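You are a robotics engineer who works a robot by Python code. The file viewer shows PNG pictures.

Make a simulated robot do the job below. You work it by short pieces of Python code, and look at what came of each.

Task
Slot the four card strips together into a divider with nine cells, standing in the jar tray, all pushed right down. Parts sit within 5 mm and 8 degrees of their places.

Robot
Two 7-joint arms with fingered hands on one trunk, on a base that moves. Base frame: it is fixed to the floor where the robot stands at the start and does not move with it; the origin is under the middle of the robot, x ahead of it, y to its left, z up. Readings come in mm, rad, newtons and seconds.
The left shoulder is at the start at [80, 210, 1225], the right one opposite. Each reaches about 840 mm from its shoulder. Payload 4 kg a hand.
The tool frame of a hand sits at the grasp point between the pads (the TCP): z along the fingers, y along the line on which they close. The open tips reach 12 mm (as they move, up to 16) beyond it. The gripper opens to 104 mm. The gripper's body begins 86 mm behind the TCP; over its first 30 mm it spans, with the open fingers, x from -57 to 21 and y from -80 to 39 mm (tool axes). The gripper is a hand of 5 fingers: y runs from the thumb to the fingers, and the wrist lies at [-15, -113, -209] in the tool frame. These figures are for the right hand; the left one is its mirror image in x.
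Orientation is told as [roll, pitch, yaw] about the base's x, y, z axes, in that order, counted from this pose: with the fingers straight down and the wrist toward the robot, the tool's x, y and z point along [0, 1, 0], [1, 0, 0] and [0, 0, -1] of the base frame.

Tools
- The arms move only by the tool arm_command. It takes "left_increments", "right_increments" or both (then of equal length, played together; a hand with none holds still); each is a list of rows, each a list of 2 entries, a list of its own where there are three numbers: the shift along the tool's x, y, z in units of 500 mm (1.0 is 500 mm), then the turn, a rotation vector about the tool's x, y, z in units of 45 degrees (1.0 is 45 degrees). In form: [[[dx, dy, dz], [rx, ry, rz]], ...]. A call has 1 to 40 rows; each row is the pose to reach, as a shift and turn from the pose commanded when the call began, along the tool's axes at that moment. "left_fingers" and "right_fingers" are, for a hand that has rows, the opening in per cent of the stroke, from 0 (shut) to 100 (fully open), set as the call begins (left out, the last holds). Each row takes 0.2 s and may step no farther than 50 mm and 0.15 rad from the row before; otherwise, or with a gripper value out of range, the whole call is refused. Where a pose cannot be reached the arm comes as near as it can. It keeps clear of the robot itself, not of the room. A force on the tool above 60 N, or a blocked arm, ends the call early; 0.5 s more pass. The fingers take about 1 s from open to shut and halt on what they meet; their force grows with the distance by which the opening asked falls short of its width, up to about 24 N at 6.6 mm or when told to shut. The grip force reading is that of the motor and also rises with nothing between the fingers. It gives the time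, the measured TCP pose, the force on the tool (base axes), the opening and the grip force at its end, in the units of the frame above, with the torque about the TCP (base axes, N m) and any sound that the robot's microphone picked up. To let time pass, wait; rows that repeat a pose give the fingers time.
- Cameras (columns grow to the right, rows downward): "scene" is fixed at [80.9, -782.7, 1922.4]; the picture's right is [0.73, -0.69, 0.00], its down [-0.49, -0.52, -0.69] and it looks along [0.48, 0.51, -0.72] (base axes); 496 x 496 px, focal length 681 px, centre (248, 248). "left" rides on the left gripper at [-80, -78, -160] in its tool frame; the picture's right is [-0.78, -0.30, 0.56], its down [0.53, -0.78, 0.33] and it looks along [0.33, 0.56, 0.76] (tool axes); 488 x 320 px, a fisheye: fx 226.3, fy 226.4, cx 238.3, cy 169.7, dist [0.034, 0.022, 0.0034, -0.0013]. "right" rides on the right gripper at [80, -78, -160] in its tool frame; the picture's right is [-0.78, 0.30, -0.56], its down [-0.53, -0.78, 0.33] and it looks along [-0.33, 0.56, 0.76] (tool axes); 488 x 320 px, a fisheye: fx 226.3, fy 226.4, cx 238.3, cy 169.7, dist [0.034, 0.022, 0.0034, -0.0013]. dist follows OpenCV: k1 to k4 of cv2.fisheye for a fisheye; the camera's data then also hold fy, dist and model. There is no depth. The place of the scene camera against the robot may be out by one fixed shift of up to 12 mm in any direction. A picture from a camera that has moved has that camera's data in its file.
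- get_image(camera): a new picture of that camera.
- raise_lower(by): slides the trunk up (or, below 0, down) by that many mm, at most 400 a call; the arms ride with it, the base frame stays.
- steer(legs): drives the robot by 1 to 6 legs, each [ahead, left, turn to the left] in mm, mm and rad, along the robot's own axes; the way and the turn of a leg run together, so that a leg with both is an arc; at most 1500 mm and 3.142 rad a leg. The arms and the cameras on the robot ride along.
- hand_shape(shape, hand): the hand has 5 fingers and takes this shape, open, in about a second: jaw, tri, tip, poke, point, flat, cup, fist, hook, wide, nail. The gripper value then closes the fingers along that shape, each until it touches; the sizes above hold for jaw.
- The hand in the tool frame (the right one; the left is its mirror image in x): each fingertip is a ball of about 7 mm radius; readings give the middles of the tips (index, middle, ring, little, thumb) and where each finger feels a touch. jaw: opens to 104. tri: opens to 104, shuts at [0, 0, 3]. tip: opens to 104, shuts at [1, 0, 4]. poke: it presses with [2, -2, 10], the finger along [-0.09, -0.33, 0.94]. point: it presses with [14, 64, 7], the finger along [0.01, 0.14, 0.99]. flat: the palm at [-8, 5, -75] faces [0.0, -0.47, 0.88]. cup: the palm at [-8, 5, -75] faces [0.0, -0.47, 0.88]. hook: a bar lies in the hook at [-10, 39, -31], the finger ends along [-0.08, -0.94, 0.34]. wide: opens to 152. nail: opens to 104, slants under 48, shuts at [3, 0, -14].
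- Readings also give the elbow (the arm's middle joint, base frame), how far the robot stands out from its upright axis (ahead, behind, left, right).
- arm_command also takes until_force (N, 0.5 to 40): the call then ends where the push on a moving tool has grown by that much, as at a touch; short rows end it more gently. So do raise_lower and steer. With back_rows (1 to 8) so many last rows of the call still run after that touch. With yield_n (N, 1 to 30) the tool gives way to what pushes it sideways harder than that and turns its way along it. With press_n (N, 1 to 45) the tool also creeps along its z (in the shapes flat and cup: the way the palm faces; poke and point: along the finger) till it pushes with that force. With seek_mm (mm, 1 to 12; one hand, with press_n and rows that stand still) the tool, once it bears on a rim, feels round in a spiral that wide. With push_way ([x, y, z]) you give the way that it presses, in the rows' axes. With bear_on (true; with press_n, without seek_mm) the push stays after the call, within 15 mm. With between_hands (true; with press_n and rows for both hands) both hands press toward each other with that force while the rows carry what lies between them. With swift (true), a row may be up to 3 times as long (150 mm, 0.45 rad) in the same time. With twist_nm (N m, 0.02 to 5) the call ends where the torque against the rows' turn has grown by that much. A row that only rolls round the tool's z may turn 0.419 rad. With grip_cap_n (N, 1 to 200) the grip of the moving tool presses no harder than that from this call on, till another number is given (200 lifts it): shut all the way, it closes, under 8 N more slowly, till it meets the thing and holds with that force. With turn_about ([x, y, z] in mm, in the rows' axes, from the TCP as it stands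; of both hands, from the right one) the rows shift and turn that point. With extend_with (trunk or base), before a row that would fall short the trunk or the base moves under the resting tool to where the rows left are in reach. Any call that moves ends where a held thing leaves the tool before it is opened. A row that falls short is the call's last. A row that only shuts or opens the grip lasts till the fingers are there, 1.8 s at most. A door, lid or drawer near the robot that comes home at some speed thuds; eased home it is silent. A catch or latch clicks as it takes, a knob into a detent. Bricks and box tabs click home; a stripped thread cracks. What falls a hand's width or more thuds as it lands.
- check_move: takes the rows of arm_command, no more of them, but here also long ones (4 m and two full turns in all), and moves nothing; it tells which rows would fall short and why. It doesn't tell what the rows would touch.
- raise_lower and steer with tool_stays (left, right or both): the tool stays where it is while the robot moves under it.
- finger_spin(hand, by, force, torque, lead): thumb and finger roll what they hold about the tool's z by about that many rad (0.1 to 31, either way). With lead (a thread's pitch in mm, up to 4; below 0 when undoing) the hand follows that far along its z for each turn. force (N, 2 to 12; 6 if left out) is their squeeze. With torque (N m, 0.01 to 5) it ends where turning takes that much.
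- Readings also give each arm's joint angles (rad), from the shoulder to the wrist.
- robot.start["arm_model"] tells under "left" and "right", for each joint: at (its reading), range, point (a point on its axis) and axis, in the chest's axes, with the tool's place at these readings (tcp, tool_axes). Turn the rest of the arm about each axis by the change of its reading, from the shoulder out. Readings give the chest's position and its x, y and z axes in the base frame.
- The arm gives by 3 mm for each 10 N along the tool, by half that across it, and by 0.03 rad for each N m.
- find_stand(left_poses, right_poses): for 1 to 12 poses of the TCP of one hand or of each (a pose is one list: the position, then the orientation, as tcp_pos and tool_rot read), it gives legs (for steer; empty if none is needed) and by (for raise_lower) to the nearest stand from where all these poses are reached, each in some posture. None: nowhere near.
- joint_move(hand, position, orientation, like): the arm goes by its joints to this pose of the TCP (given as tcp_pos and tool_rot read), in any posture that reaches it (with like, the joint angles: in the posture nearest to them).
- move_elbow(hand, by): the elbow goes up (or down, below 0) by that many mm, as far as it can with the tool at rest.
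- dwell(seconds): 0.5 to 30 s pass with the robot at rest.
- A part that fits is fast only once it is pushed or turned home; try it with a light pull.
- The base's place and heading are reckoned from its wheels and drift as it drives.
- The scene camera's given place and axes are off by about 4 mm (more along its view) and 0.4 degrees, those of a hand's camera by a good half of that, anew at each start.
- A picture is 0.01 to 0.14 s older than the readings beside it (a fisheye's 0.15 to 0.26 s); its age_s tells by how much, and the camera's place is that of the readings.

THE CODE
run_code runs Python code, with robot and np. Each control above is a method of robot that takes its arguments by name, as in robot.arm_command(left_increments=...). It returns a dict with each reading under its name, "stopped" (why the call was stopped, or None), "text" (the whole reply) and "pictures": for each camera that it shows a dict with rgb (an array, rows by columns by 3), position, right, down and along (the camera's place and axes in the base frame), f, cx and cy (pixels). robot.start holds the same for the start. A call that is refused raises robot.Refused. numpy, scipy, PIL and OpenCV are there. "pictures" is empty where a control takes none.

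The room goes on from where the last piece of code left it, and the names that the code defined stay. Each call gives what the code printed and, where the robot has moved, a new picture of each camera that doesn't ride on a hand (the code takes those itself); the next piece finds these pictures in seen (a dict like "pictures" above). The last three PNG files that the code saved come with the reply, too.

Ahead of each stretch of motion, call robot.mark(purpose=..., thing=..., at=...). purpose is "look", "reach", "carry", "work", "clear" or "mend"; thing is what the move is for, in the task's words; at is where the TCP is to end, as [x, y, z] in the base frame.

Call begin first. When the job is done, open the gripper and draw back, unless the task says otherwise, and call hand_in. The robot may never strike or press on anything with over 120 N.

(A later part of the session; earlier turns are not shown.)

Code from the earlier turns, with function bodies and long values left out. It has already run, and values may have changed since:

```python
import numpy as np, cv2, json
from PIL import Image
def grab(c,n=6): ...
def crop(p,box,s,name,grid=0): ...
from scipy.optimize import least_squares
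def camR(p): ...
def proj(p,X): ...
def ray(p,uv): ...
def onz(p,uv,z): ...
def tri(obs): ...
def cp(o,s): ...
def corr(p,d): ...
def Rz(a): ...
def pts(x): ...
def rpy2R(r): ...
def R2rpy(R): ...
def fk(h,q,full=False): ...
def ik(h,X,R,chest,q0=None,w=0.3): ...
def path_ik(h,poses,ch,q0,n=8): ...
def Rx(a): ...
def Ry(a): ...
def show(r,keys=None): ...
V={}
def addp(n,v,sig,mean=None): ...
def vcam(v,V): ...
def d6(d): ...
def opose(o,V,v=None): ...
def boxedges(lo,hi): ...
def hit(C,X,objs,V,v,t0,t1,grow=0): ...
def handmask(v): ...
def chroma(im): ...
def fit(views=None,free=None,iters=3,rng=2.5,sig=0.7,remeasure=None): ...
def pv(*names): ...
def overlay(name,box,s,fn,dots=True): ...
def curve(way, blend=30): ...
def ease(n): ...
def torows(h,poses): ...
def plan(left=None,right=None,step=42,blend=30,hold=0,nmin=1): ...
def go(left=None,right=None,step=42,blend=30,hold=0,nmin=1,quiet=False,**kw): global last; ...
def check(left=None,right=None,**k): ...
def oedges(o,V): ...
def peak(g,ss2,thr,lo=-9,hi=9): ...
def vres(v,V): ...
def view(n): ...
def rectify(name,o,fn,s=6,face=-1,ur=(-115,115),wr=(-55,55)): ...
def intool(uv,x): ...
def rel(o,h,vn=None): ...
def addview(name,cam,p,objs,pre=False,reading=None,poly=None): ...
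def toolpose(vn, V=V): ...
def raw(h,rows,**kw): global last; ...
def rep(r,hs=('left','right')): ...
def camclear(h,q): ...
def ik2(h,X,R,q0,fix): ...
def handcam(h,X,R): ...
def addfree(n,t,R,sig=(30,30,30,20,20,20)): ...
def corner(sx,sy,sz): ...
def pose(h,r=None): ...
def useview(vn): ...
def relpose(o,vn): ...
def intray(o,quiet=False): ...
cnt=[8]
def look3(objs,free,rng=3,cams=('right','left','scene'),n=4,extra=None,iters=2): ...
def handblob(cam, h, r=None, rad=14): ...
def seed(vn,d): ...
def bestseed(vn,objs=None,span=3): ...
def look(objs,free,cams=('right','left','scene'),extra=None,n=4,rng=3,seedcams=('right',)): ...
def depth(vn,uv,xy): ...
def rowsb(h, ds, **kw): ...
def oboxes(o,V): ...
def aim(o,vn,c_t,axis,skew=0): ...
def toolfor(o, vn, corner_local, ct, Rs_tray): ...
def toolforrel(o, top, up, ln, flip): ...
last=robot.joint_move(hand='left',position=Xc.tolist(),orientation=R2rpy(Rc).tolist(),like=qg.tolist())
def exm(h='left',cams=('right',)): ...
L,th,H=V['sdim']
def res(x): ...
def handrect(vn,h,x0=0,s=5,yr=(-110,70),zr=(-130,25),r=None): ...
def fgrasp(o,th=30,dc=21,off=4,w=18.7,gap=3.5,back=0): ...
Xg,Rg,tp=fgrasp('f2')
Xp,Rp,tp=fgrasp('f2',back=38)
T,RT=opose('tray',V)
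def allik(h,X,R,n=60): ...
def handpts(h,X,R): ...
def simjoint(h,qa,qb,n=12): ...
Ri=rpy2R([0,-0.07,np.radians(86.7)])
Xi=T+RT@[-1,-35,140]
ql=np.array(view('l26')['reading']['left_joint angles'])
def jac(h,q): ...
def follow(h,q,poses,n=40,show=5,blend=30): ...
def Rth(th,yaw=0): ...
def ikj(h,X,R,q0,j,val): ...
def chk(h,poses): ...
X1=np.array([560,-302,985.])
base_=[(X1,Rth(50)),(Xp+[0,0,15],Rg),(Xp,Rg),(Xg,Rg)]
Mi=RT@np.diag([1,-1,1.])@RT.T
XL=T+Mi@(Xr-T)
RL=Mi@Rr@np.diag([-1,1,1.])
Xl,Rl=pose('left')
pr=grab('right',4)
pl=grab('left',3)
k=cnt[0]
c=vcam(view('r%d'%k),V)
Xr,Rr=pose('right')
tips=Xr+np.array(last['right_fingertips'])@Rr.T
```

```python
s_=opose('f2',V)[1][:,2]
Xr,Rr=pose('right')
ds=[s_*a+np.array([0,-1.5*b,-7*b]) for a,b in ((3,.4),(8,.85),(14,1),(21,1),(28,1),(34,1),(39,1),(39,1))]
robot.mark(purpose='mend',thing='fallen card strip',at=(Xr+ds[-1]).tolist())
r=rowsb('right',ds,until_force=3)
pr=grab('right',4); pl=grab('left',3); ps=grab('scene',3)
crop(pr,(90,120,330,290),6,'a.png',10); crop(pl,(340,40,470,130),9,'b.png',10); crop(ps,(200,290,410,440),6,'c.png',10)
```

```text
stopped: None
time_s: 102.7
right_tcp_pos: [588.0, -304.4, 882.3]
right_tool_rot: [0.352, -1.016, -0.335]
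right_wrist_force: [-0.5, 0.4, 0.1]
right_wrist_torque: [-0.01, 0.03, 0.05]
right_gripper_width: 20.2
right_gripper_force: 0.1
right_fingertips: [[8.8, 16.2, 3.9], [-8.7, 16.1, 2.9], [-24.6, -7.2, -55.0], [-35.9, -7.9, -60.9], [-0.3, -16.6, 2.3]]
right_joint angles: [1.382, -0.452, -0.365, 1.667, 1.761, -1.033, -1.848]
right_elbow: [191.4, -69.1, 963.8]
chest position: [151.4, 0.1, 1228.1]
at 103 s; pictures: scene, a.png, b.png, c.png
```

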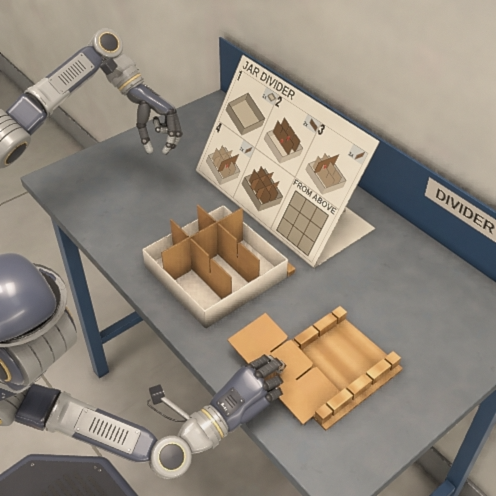

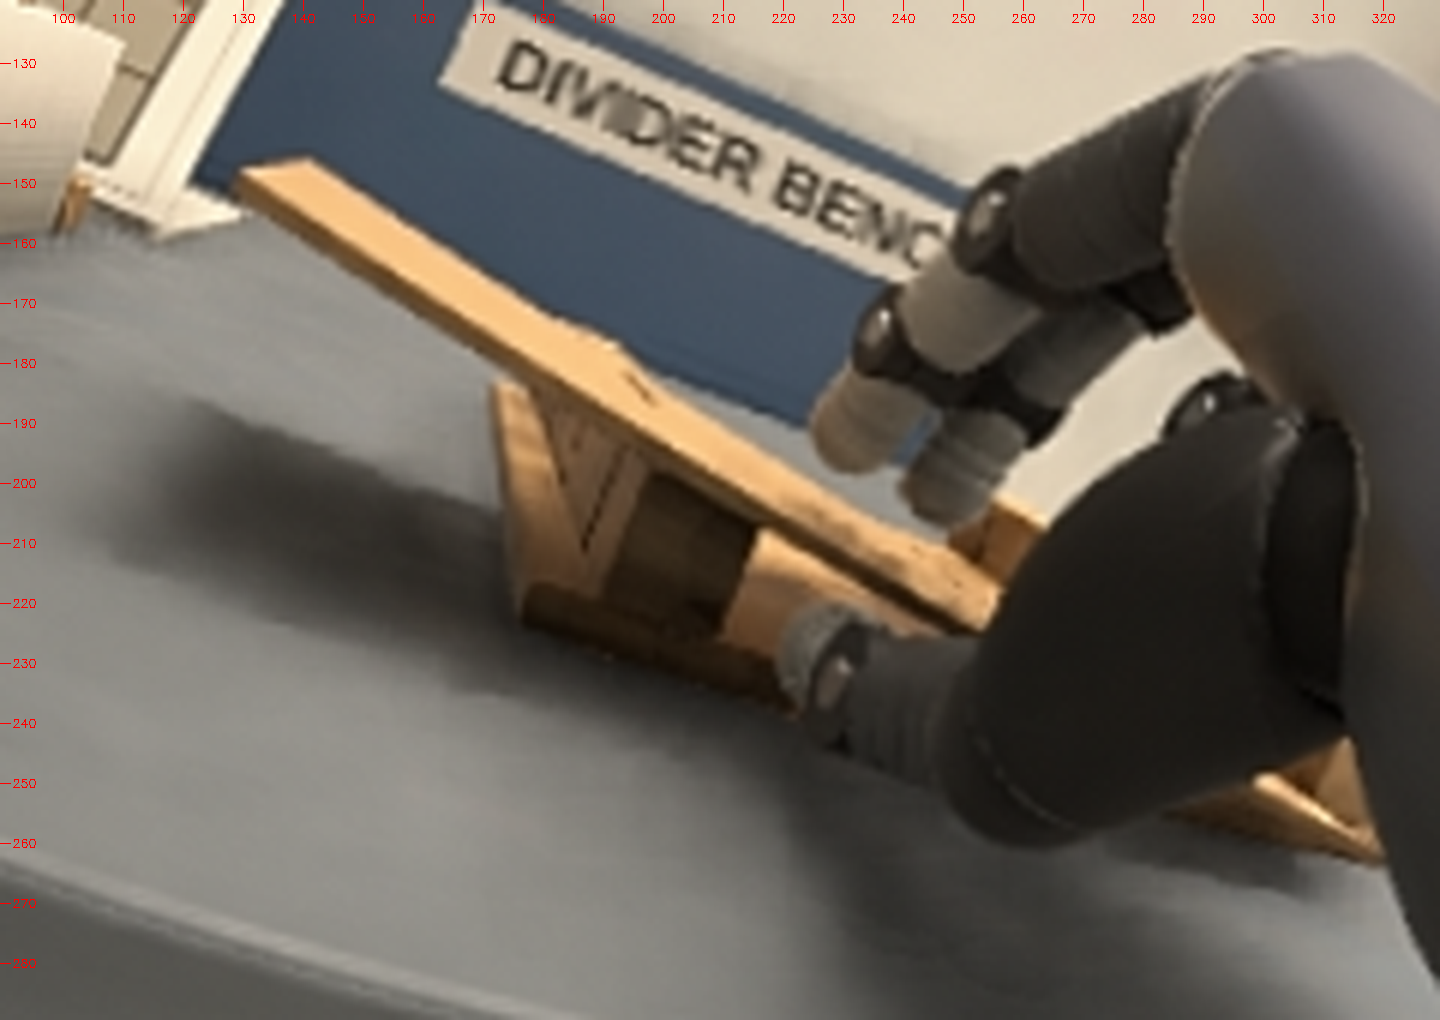

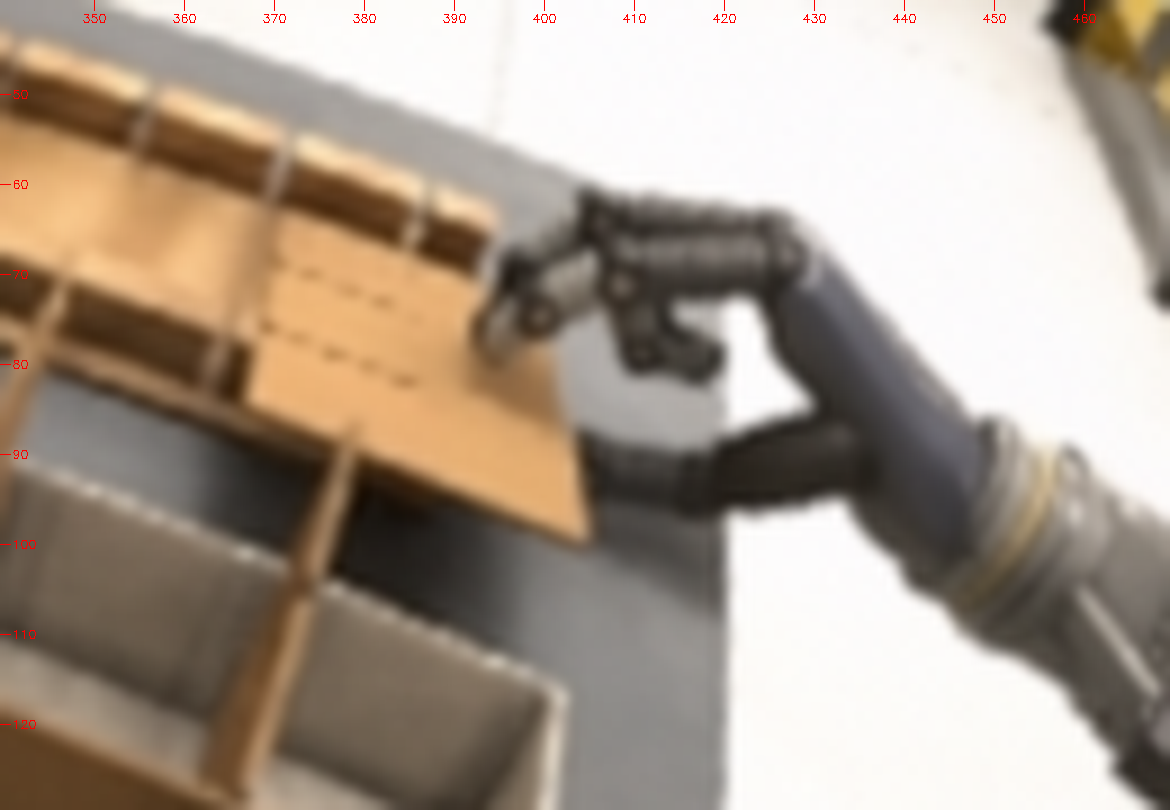

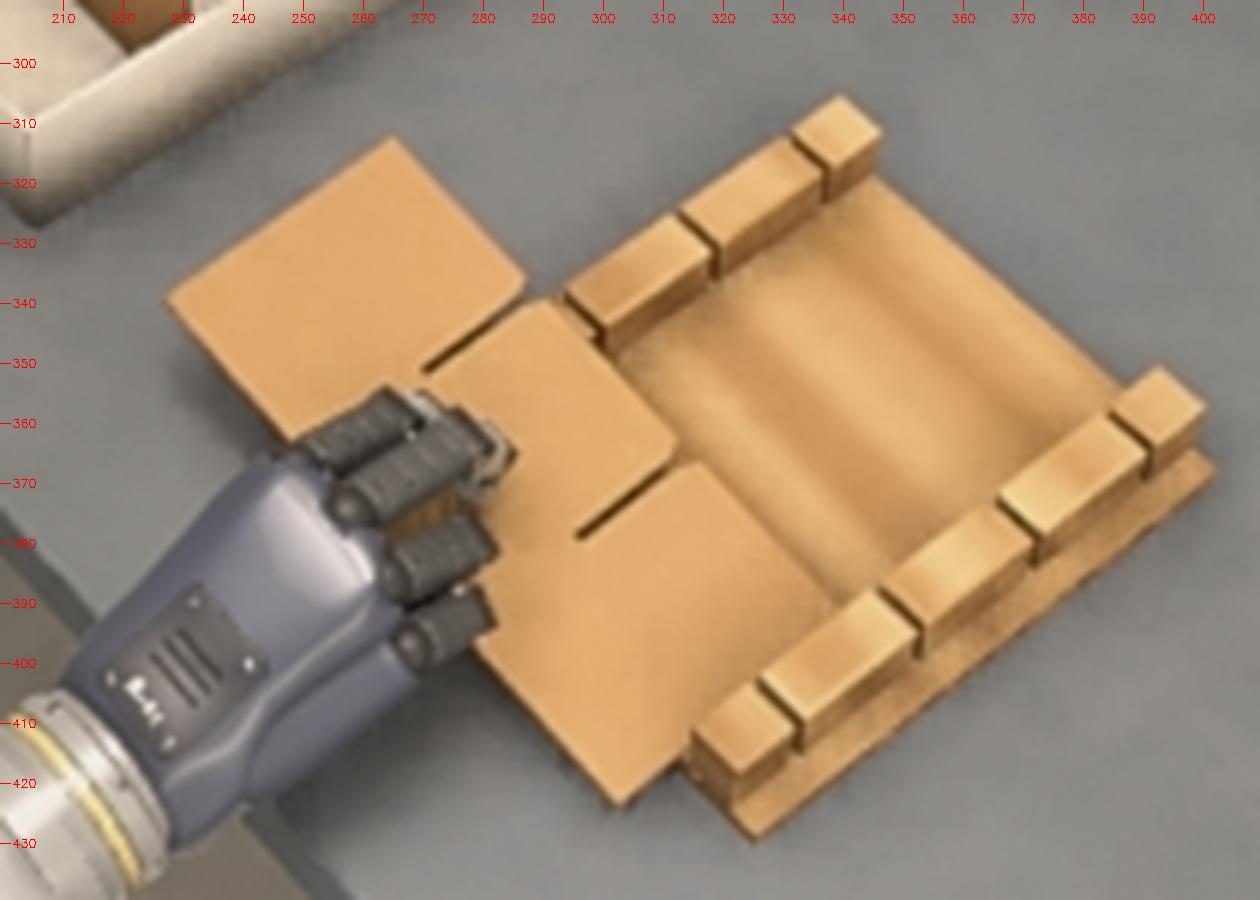

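```python
robot.mark(purpose='mend',thing='fallen card strip',at=pose('right')[0].tolist())
r=raw('right',[[0,0,0]],right_fingers=0,grip_cap_n=6)
pr=grab('right',4); pl=grab('left',3); ps=grab('scene',3)
crop(pr,(90,120,330,290),5,'a.png',10); crop(pl,(340,40,470,130),8,'b.png',10); crop(ps,(200,290,410,440),5,'c.png',10)
```

```text
stopped: None
time_s: 104.0
right_tcp_pos: [588.0, -304.5, 882.7]
right_tool_rot: [0.354, -1.018, -0.341]
right_wrist_force: [0.3, 0.8, 1.3]
right_mean force: [0.05, -0.14, 0.17]
right_wrist_torque: [0.06, -0.14, -0.02]
right_gripper_width: 6.3
right_gripper_force: 5.8
right_fingertips: [[8.6, 7.8, 4.4], [-8.5, 9.4, 3.5], [-24.7, -7.0, -56.8], [-36.0, -7.9, -63.3], [0.0, -10.0, 1.6]]
right_touch: [[8.7, 2.4, 5.9], [-6.4, 5.6, 9.7], -, -, [1.8, -7.8, -9.3]]
right_joint angles: [1.382, -0.45, -0.365, 1.665, 1.765, -1.035, -1.852]
right_elbow: [191.4, -69.1, 963.8]
chest position: [151.3, 0.3, 1228.1]
at 104 s; pictures: scene, a.png, b.png, c.png
```

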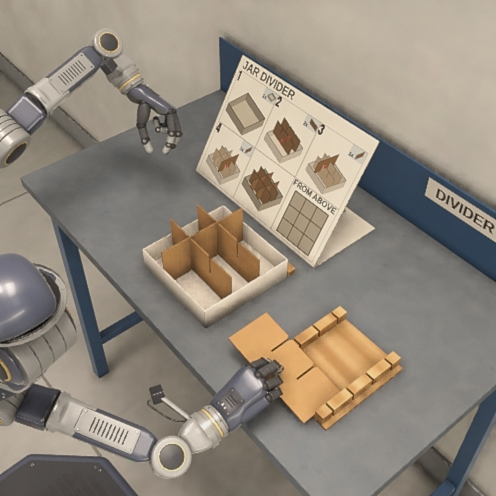

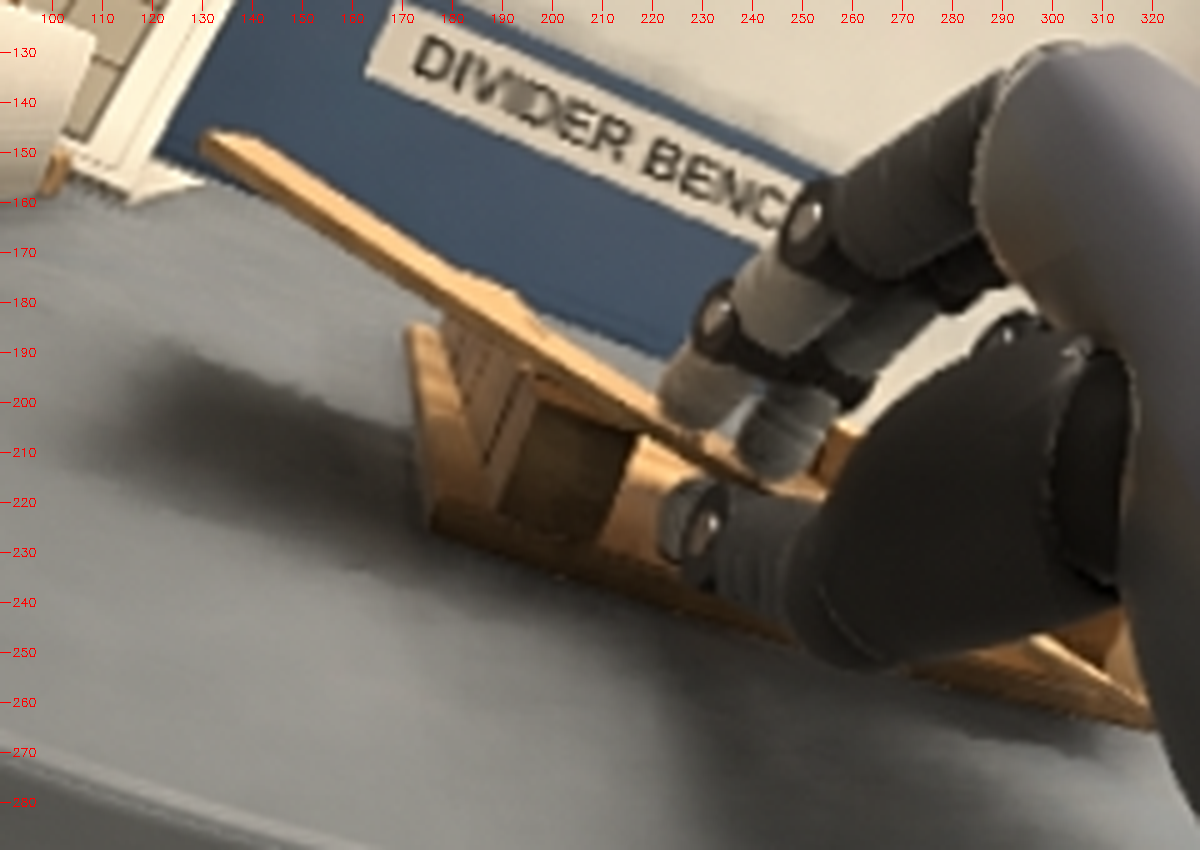

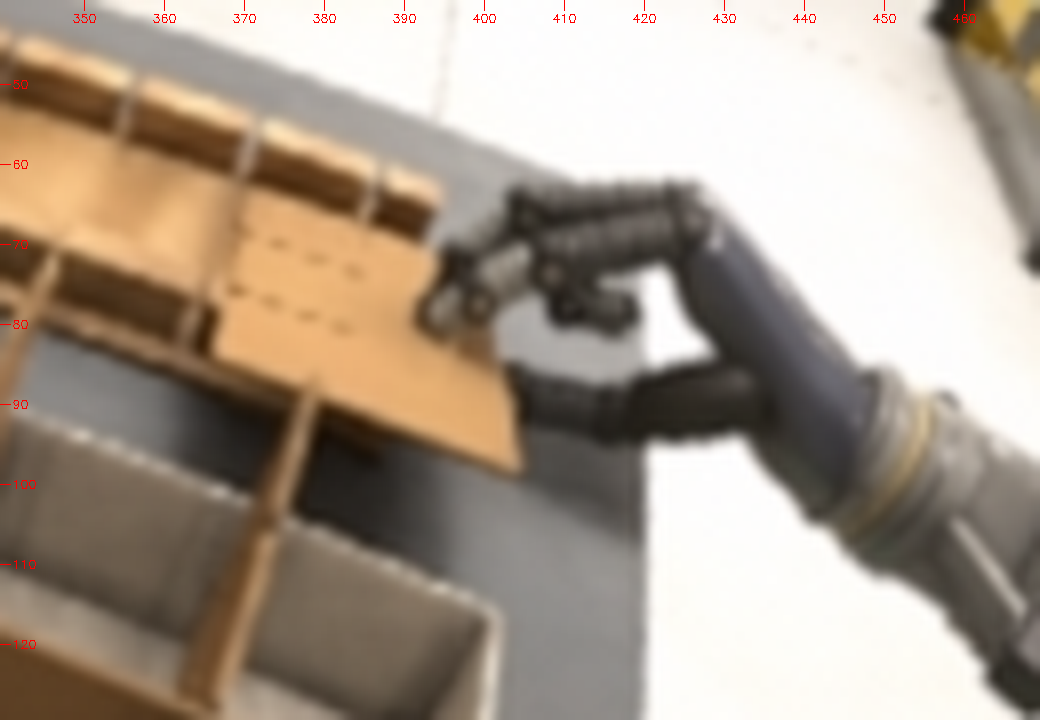

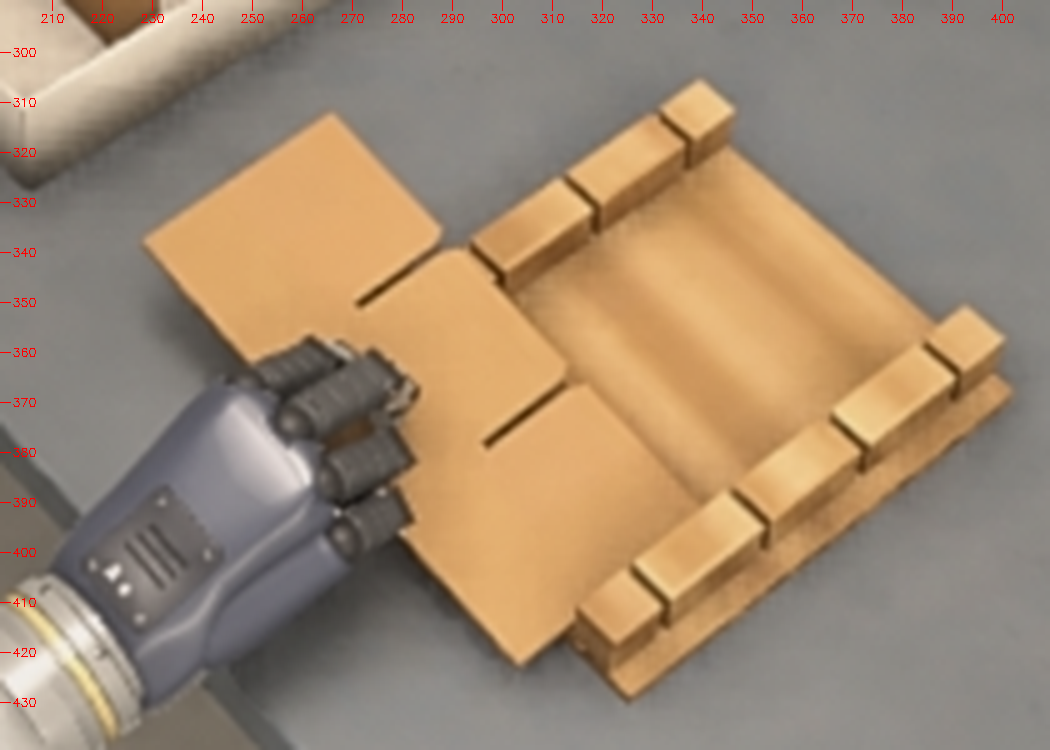

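```python
Xr,Rr=pose('right')
zs=[2,5,8,11,15,19,23,27,31,36,41,47,53,58,58]
ds=[np.array([min(z,35)*.1,z*.14,z]) for z in zs]
robot.mark(purpose='mend',thing='fallen card strip',at=(Xr+ds[-1]).tolist())
r=rowsb('right',ds)
pr=grab('right',4); pl=grab('left',3); ps=grab('scene',3)
crop(pr,(90,120,330,310),5,'a.png',10); crop(pl,(340,30,470,130),8,'b.png',10); crop(ps,(200,280,410,440),5,'c.png',10)
```

```text
stopped: None
time_s: 107.5
right_tcp_pos: [591.0, -296.7, 940.8]
right_tool_rot: [0.353, -1.016, -0.337]
right_wrist_force: [0.3, -0.7, -0.2]
right_wrist_torque: [-0.03, 0.0, 0.01]
right_gripper_width: 5.5
right_gripper_force: 5.9
right_fingertips: [[8.1, 6.4, 2.8], [-8.6, 8.2, 3.0], [-25.8, -4.7, -65.2], [-37.5, -6.0, -69.8], [0.0, -7.5, 1.9]]
right_touch: [[8.5, 2.5, 3.1], [-8.1, 1.9, 2.5], -, -, [-0.5, -0.3, 2.2]]
right_joint angles: [1.351, -0.503, -0.394, 1.883, 1.642, -0.958, -1.663]
right_elbow: [186.7, -54.8, 973.6]
chest position: [151.0, 1.1, 1226.2]
at 107 s; pictures: scene, a.png, b.png, c.png
```

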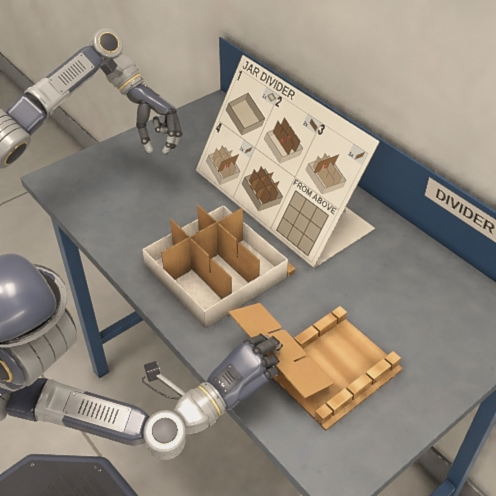

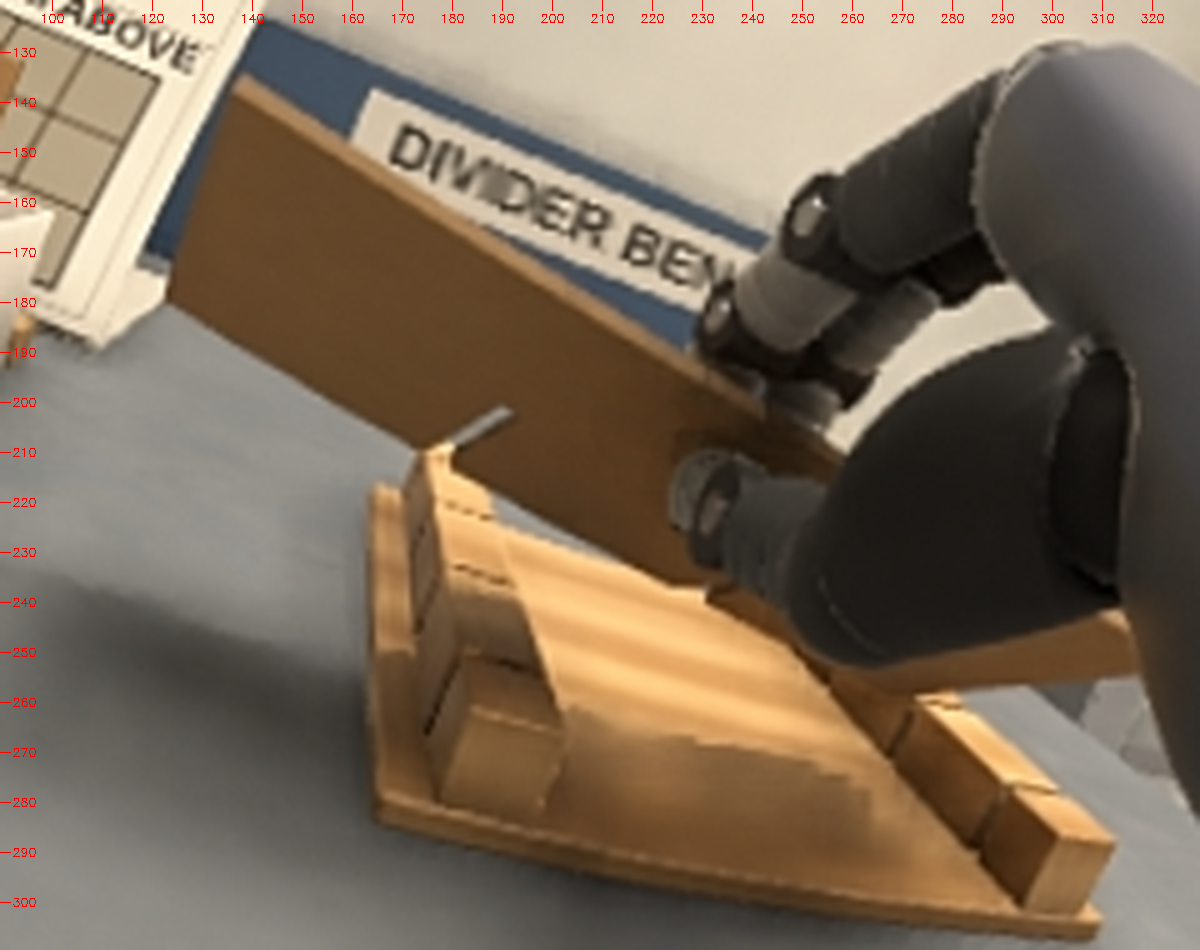

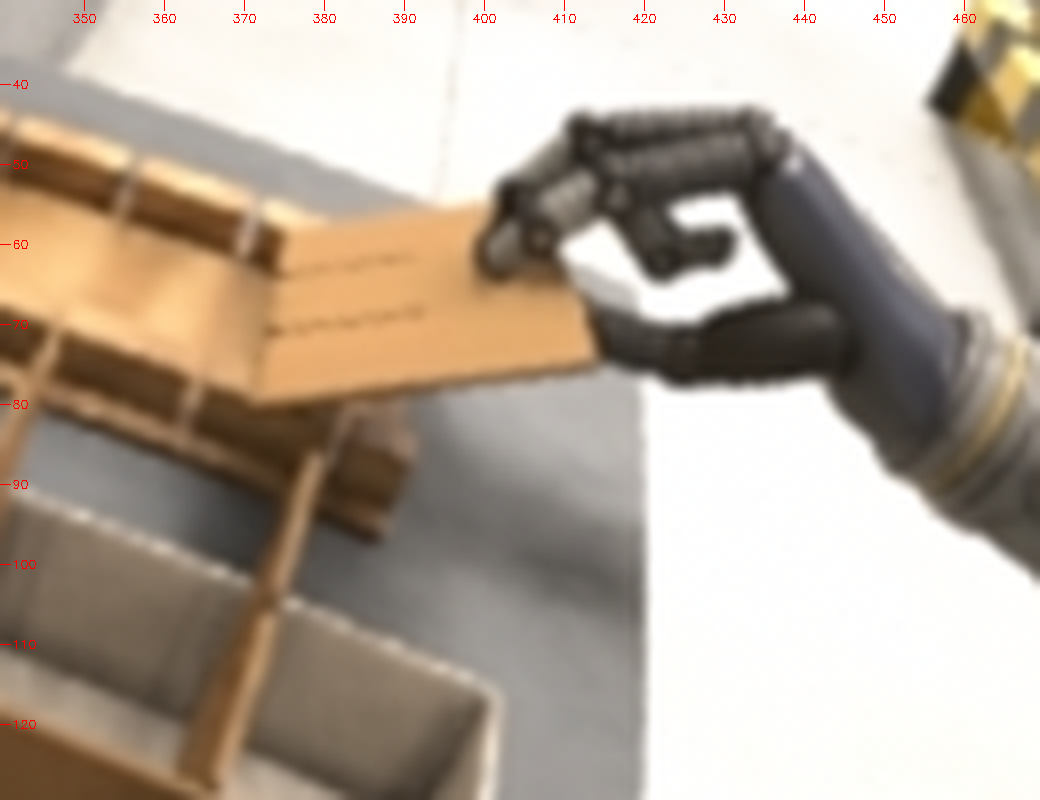

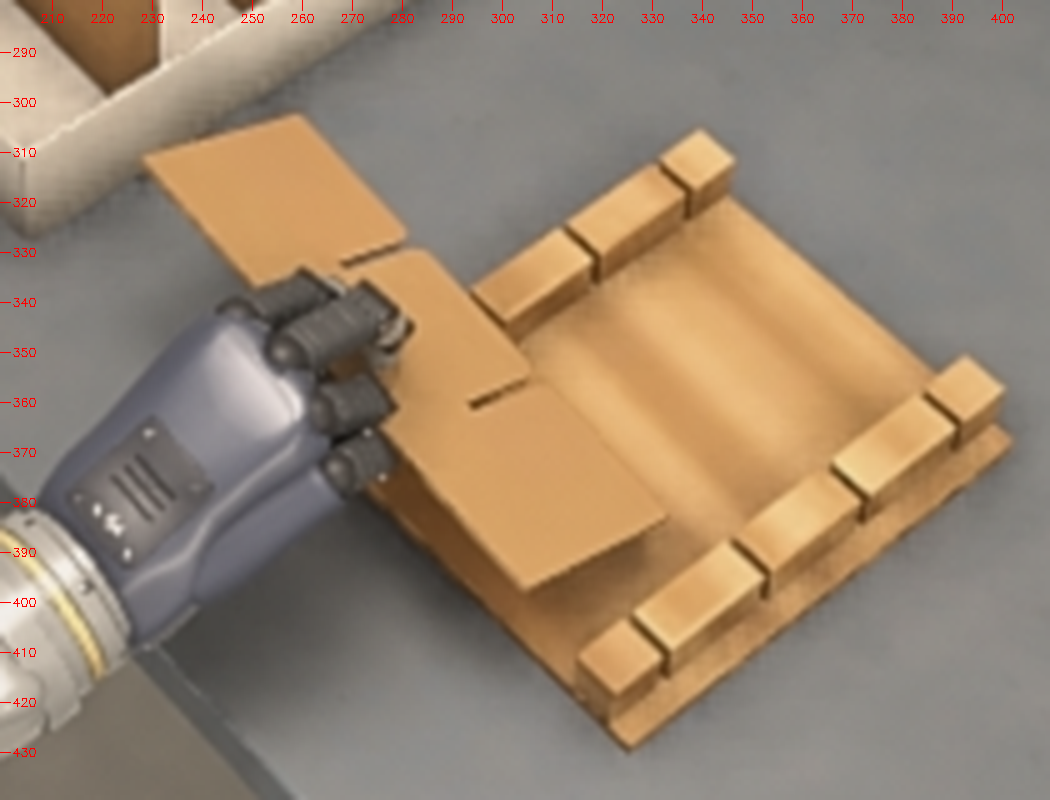

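```python
cnt[0]+=1; k=cnt[0]; print(k)
Xr,Rr=pose('right')
# strip frame in tool: y=tool x, z(slots)=tool z
Rs=np.stack([np.cross(Rr[:,0],Rr[:,2]),Rr[:,0],Rr[:,2]],1); addfree('h19',Xr+Rr@[-4,-1,31],Rs,(8,8,8,6,6,6)); print(Rs)
addview('r%d'%k,'right',pr,['tray','A','B','C','h19'],reading=last); addview('l%d'%k,'left',pl,['tray','A','B','C','h19'],reading=last); addview('s%d'%k,'scene',ps,['tray','A','B','C','h19'],reading=last)
P={'r32':[((1,1,-1),(136,137)),((1,1,1),(122.8,179.8))],
   's32':[((-1,1,-1),(228,311)),((-1,1,1),(259.5,302.3)),((-1,-1,1),(333,383)),((-1,-1,-1),(304.7,397))],
   'l32':[((-1,1,-1),(414.7,74.5)),((-1,1,1),(371,79.7)),((-1,-1,1),(375,58.3))]}
def ptfit(o,P):
    def res(x):
        W=dict(V); W[o]=x; t,R=opose(o,W); out=[]
        for vn,pts in P.items():
            c=vcam(view(vn),V)
            for s,uv in pts: out+=list(proj(c,(t+R@(np.array(s)*[th,L,H]/2))[None])[0]-uv)
        return np.array(out)
    s=least_squares(res,V[o]); V[o]=s.x; print(np.round(s.x,2),np.round(s.fun,1))
ptfit('h19',P); relpose('h19','r32')
for n in ('l25','l26','l28','l30'):
    q=np.array(view(n)['reading']['left_joint angles']); print(n,q,camclear('left',q))
qn=np.array(last['right_joint angles'])
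Xi=T+RT@[-1,-35,140]
for q3 in (-0.4,-0.6,-0.75,-0.9):
    q,e,m=ik2('right',Xi,Ri,ql,q3); print(q3,np.round(q,2),round(e,1),round(m,2),camclear('right',q))
qe=follow('right',qn,[(np.array([640,-290,1060.]),rpy2R([0,-0.3,0.3])),(Xi,Ri),(Xi-[0,0,115],Ri)],n=40,show=4)
```

```text
32
[[-0.5   0.03  0.87]
 [ 0.17  0.98  0.06]
 [-0.85  0.18 -0.49]]
[-2.    0.24 -1.44  1.05  0.12  0.25] [-0.3  0.2 -1.  -0.1  0.6 -0.3  0.2 -0.1  0.6  0.1  0.4  0.6  0.2 -0.7  0.5 -0.5  1.2 -0.1]
h19 tool at [ 591.  -296.7  940.8] centre in tool [-3.76  1.   29.56] top edge mid [ -2.89   1.1  -18.03] up [ 0.02  0.   -1.  ] len [1.   0.   0.02]
l25 [-0.81  0.33  0.24  1.62  0.63 -0.41  0.9 ] (np.float64(112.47711863708102), array([278.87, 149.58, 935.31]))
l26 [ 0.2   1.22 -0.74  1.09  1.4  -1.65 -0.92] (np.float64(77.91256397580977), array([ 495.65,  279.59, 1108.28]))
l28 [ 0.23  1.08 -0.78  1.1   1.35 -1.54 -0.98] (np.float64(81.03558449417335), array([ 475.83,  283.42, 1072.34]))
l30 [ 0.23  0.98 -0.8   1.06  1.3  -1.46 -1.09] (np.float64(81.42712363904738), array([ 459.79,  279.36, 1047.28]))
-0.4 [ 0.18  1.05 -0.4   1.2   1.12 -1.83 -0.93] 0.0 0.18 (np.float64(67.71786567572548), array([ 473.34, -262.85, 1061.16]))
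-0.6 [ 0.29  1.1  -0.6   1.2   1.28 -1.73 -0.89] 0.0 0.28 (np.float64(75.36227351037371), array([ 473.94, -293.65, 1075.56]))
-0.75 [ 0.36  1.15 -0.75  1.2   1.4  -1.65 -0.88] 0.0 0.36 (np.float64(80.72812014970137), array([ 474.16, -315.88, 1090.79]))
-0.9 [ 0.42  1.21 -0.9   1.2   1.53 -1.56 -0.87] 0.0 0.44 (np.float64(85.72281441942597), array([ 474.14, -336.69, 1110.16]))
[ 589. -295.  942.] [ 1.35 -0.5  -0.39  1.88  1.64 -0.96 -1.66] el [186. -55. 971.] cam 104 low 915.0
[ 604. -294.  976.] [ 1.25 -0.32 -0.45  2.07  1.17 -0.95 -1.14] el [ 185. -107.  946.] cam 107 low 952.0
[ 618. -292. 1009.] [ 1.2   0.03 -0.57  2.14  0.84 -1.16 -0.63] el [ 215. -205.  925.] cam 109 low 988.0
[ 632. -291. 1042.] [ 1.09  0.46 -0.61  2.08  0.81 -1.43 -0.29] el [ 273. -320.  950.] cam 111 low 1025.0
[ 645. -269. 1059.] [ 0.98  0.7  -0.63  1.95  0.92 -1.56 -0.24] el [ 320. -367.  987.] cam 110 low 1043.0
[ 655. -223. 1056.] [ 0.88  0.78 -0.66  1.85  1.04 -1.57 -0.35] el [ 347. -372. 1003.] cam 107 low 1041.0
[ 665. -178. 1053.] [ 0.76  0.88 -0.69  1.72  1.16 -1.58 -0.47] el [ 380. -371. 1023.] cam 103 low 1039.0
[ 675. -133. 1050.] [ 0.62  0.98 -0.72  1.55  1.26 -1.59 -0.6 ] el [ 416. -360. 1046.] cam 97 low 1037.0
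[ 685.  -88. 1048.] [ 0.46  1.09 -0.74  1.34  1.36 -1.62 -0.77] el [ 454. -336. 1073.] cam 88 low 1035.0
[ 691.  -62. 1011.] [ 0.37  1.08 -0.78  1.2   1.37 -1.6  -0.92] el [ 464. -316. 1073.] cam 81 low 1000.0
[691. -62. 931.] [ 0.39  0.94 -0.84  1.16  1.3  -1.49 -1.06] el [ 440. -312. 1039.] cam 81 low 919.0
at 107 s; pictures: none, as the robot has not moved
```

```python
for n in ('r31','l31','s31'): view(n)['skip']=['f2']
bestseed('l31',['tray','A','B','C'],2.0); bestseed('r31',['tray','A','B','C'],2.0)
fit(['l31','r31'],['v_l31','v_r31'],rng=2.5,iters=2)
fit(['l31','r31','s31','r30','l30','s30'],['v_l31','v_r31','v_l30','v_r30','A','B','C'],rng=2,iters=3)
for o in 'ABC': intray(o)
(Xt,Rt),(t2,R2)=aim('h19','r32',[-0.2,-35.1,112.0],0,180.0); print(Xt,R2rpy(Rt))
Xr,Rr=pose('right'); t,R=opose('h19',V); cs=np.array([[0,a*L/2,b*H/2] for a in (-1,0,1) for b in (-1,1)]); cs=(t+cs@R.T-Xr)@Rr
way=[(np.array([622,-300,1045.]),rpy2R([0.05,-0.45,0.2])),(Xt+[-5,-45,22],Rz(-.2)@Rt),(Xt,Rt)]
at,Lc=curve([(Xr,Rr)]+way,40)
for s in np.linspace(0,Lc,16):
    X,R_=at(s); Pw=X+cs@R_.T; i=Pw[:,2].argmin(); print(np.round(X),'lowest',np.round(Pw[i]),'max y',np.round(Pw[Pw[:,1].argmax()]))
check(right=way,blend=40,step=36)
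qe=follow('right',qn,way,n=40,show=10,blend=40)
```

```text
r31 34 rms 0.36 | l31 246 rms 0.47 | 
r30 201 rms 0.25 | l30 164 rms 0.27 | s30 187 rms 0.22 | r31 34 rms 0.39 | l31 255 rms 0.39 | s31 251 rms 0.27 | 
A centre [34.11 -0.   -3.48] up deg [-0.01  0.  ] len deg [ 0.75 57.29 -0.  ]
   end 1 top [ 35.46 103.52  44.11] bottom [ 35.48 103.51 -51.09]
   end -1 top [  32.74 -103.52   44.12] bottom [  32.76 -103.52  -51.08]
B centre [-35.65   0.07  -3.94] up deg [-0.02 -0.  ] len deg [ 1.1  57.29  0.  ]
   end 1 top [-33.68 103.57  43.66] bottom [-33.64 103.58 -51.54]
   end -1 top [ -37.66 -103.44   43.66] bottom [ -37.62 -103.44  -51.54]
C centre [-0.26 34.7  -4.44] up deg [0.4  0.44] len deg [57.29  0.1  -0.4 ]
   end 1 top [103.59  35.24  42.44] bottom [102.94  34.51 -52.75]
   end -1 top [-103.45   34.89   43.87] bottom [-104.11   34.15  -51.32]
[ 688.52  -63.12 1047.55] [ 0.02 -0.    1.52]
[ 591. -297.  941.] lowest [ 653. -398.  884.] max y [ 663. -195.  921.]
[ 597. -297.  962.] lowest [ 659. -397.  902.] max y [ 660. -192.  930.]
[ 604. -298.  983.] lowest [ 664. -396.  920.] max y [ 655. -191.  940.]
[ 610. -299. 1004.] lowest [ 669. -396.  937.] max y [ 649. -190.  952.]
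[ 616. -299. 1025.] lowest [ 674. -395.  955.] max y [ 642. -191.  965.]
[ 623. -294. 1041.] lowest [ 681. -388.  970.] max y [ 634. -186.  975.]
[ 629. -277. 1048.] lowest [ 694. -367.  977.] max y [ 625. -172.  977.]
[ 637. -254. 1051.] lowest [ 616. -154.  976.] max y [ 616. -154.  976.]
[ 644. -232. 1054.] lowest [ 608. -138.  976.] max y [ 608. -138.  976.]
[ 651. -210. 1057.] lowest [ 601. -124.  977.] max y [ 601. -124.  977.]
[ 658. -187. 1059.] lowest [ 595. -113.  979.] max y [ 595. -113.  979.]
[ 665. -165. 1062.] lowest [ 591. -102.  982.] max y [ 591. -102.  982.]
[ 672. -143. 1065.] lowest [588. -93. 985.] max y [588. -93. 985.]
[ 679. -120. 1067.] lowest [587. -85. 989.] max y [587. -85. 989.]
[ 685.  -94. 1061.] lowest [587. -73. 984.] max y [587. -73. 984.]
[ 689.  -63. 1048.] lowest [795. -68. 970.] max y [ 588.  -56. 1066.]
every row is in reach
right fingertips at the last pose, as now bent (base frame): [[680.0, -55.0, 1045.0], [696.0, -55.0, 1045.0], [714.0, -68.0, 1113.0], [726.0, -70.0, 1117.0], [688.0, -69.0, 1046.0]]
[ 589. -295.  942.] [ 1.35 -0.5  -0.39  1.88  1.64 -0.96 -1.66] el [186. -55. 971.] cam 104 low 915.0
[ 614. -299. 1020.] [ 1.19  0.11 -0.55  2.15  0.85 -1.23 -0.55] el [ 224. -228.  926.] cam 109 low 999.0
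[ 640. -243. 1052.] [ 0.98  0.65 -0.63  1.96  1.   -1.53 -0.36] el [ 313. -356.  978.] cam 108 low 1036.0
[ 667. -160. 1063.] [ 0.68  0.98 -0.7   1.62  1.23 -1.63 -0.5 ] el [ 408. -371. 1048.] cam 100 low 1050.0
[ 689.  -63. 1048.] [ 0.33  1.19 -0.77  1.18  1.38 -1.69 -0.85] el [ 481. -312. 1101.] cam 81 low 1037.0
at 107 s; pictures: scene
```

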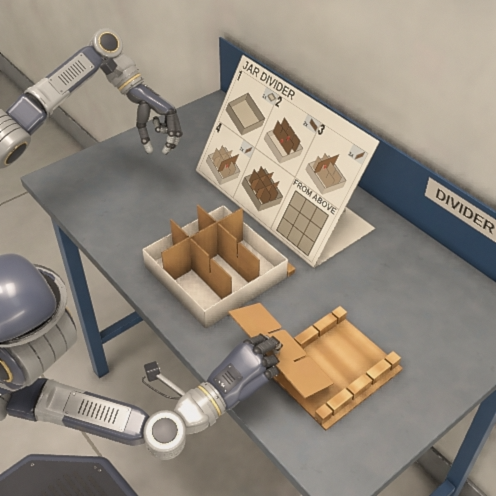

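```python
robot.mark(purpose='carry',thing='fourth card strip',at=Xt.tolist())
r=go(right=way,blend=40,step=32,hold=1)
addfree('h20',t2,R2,(5,5,5,4,4,4))
def exm2():
    return {'scene':handblob(vcam(view('s26'),V),'right'),'left':handblob(vcam(view('l31'),V),'right')}
cnt[0]+=1; k=cnt[0]; print(k); ex=exm2()
for c in ('right','left','scene'):
    v=addview(c[0]+str(k),c,grab(c,4),['tray','A','B','C','h20'],reading=last); v['extra']=ex.get(c,[])
overlay('r%d'%k,(60,60,360,320),4,'a.png',False); overlay('l%d'%k,(240,10,470,230),5,'b.png',False); overlay('s%d'%k,(130,150,330,340),5,'c.png',False)
```

```text
stopped: None
time_s: 112.8
right_tcp_pos: [687.6, -62.9, 1046.7]
right_tool_rot: [0.01, -0.001, 1.52]
right_wrist_force: [-0.5, -0.7, -0.2]
right_wrist_torque: [0.02, 0.03, -0.01]
right_gripper_width: 5.1
right_gripper_force: 6.5
right_fingertips: [[8.1, 6.4, 2.8], [-8.9, 6.9, 3.3], [-25.8, -4.7, -65.2], [-36.9, -4.8, -70.2], [0.2, -8.0, 2.0]]
right_touch: [[7.7, 1.3, 3.2], [-8.5, 0.8, 3.4], -, -, [-0.3, -1.9, 1.8]]
right_joint angles: [0.332, 1.175, -0.764, 1.216, 1.368, -1.689, -0.834]
right_elbow: [479.4, -311.5, 1100.6]
right joints allow a turn about the tool's z of: [3.665, -1.047]
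chest position: [152.8, 0.1, 1228.2]
33
at 113 s; pictures: scene, a.png, b.png, c.png
```

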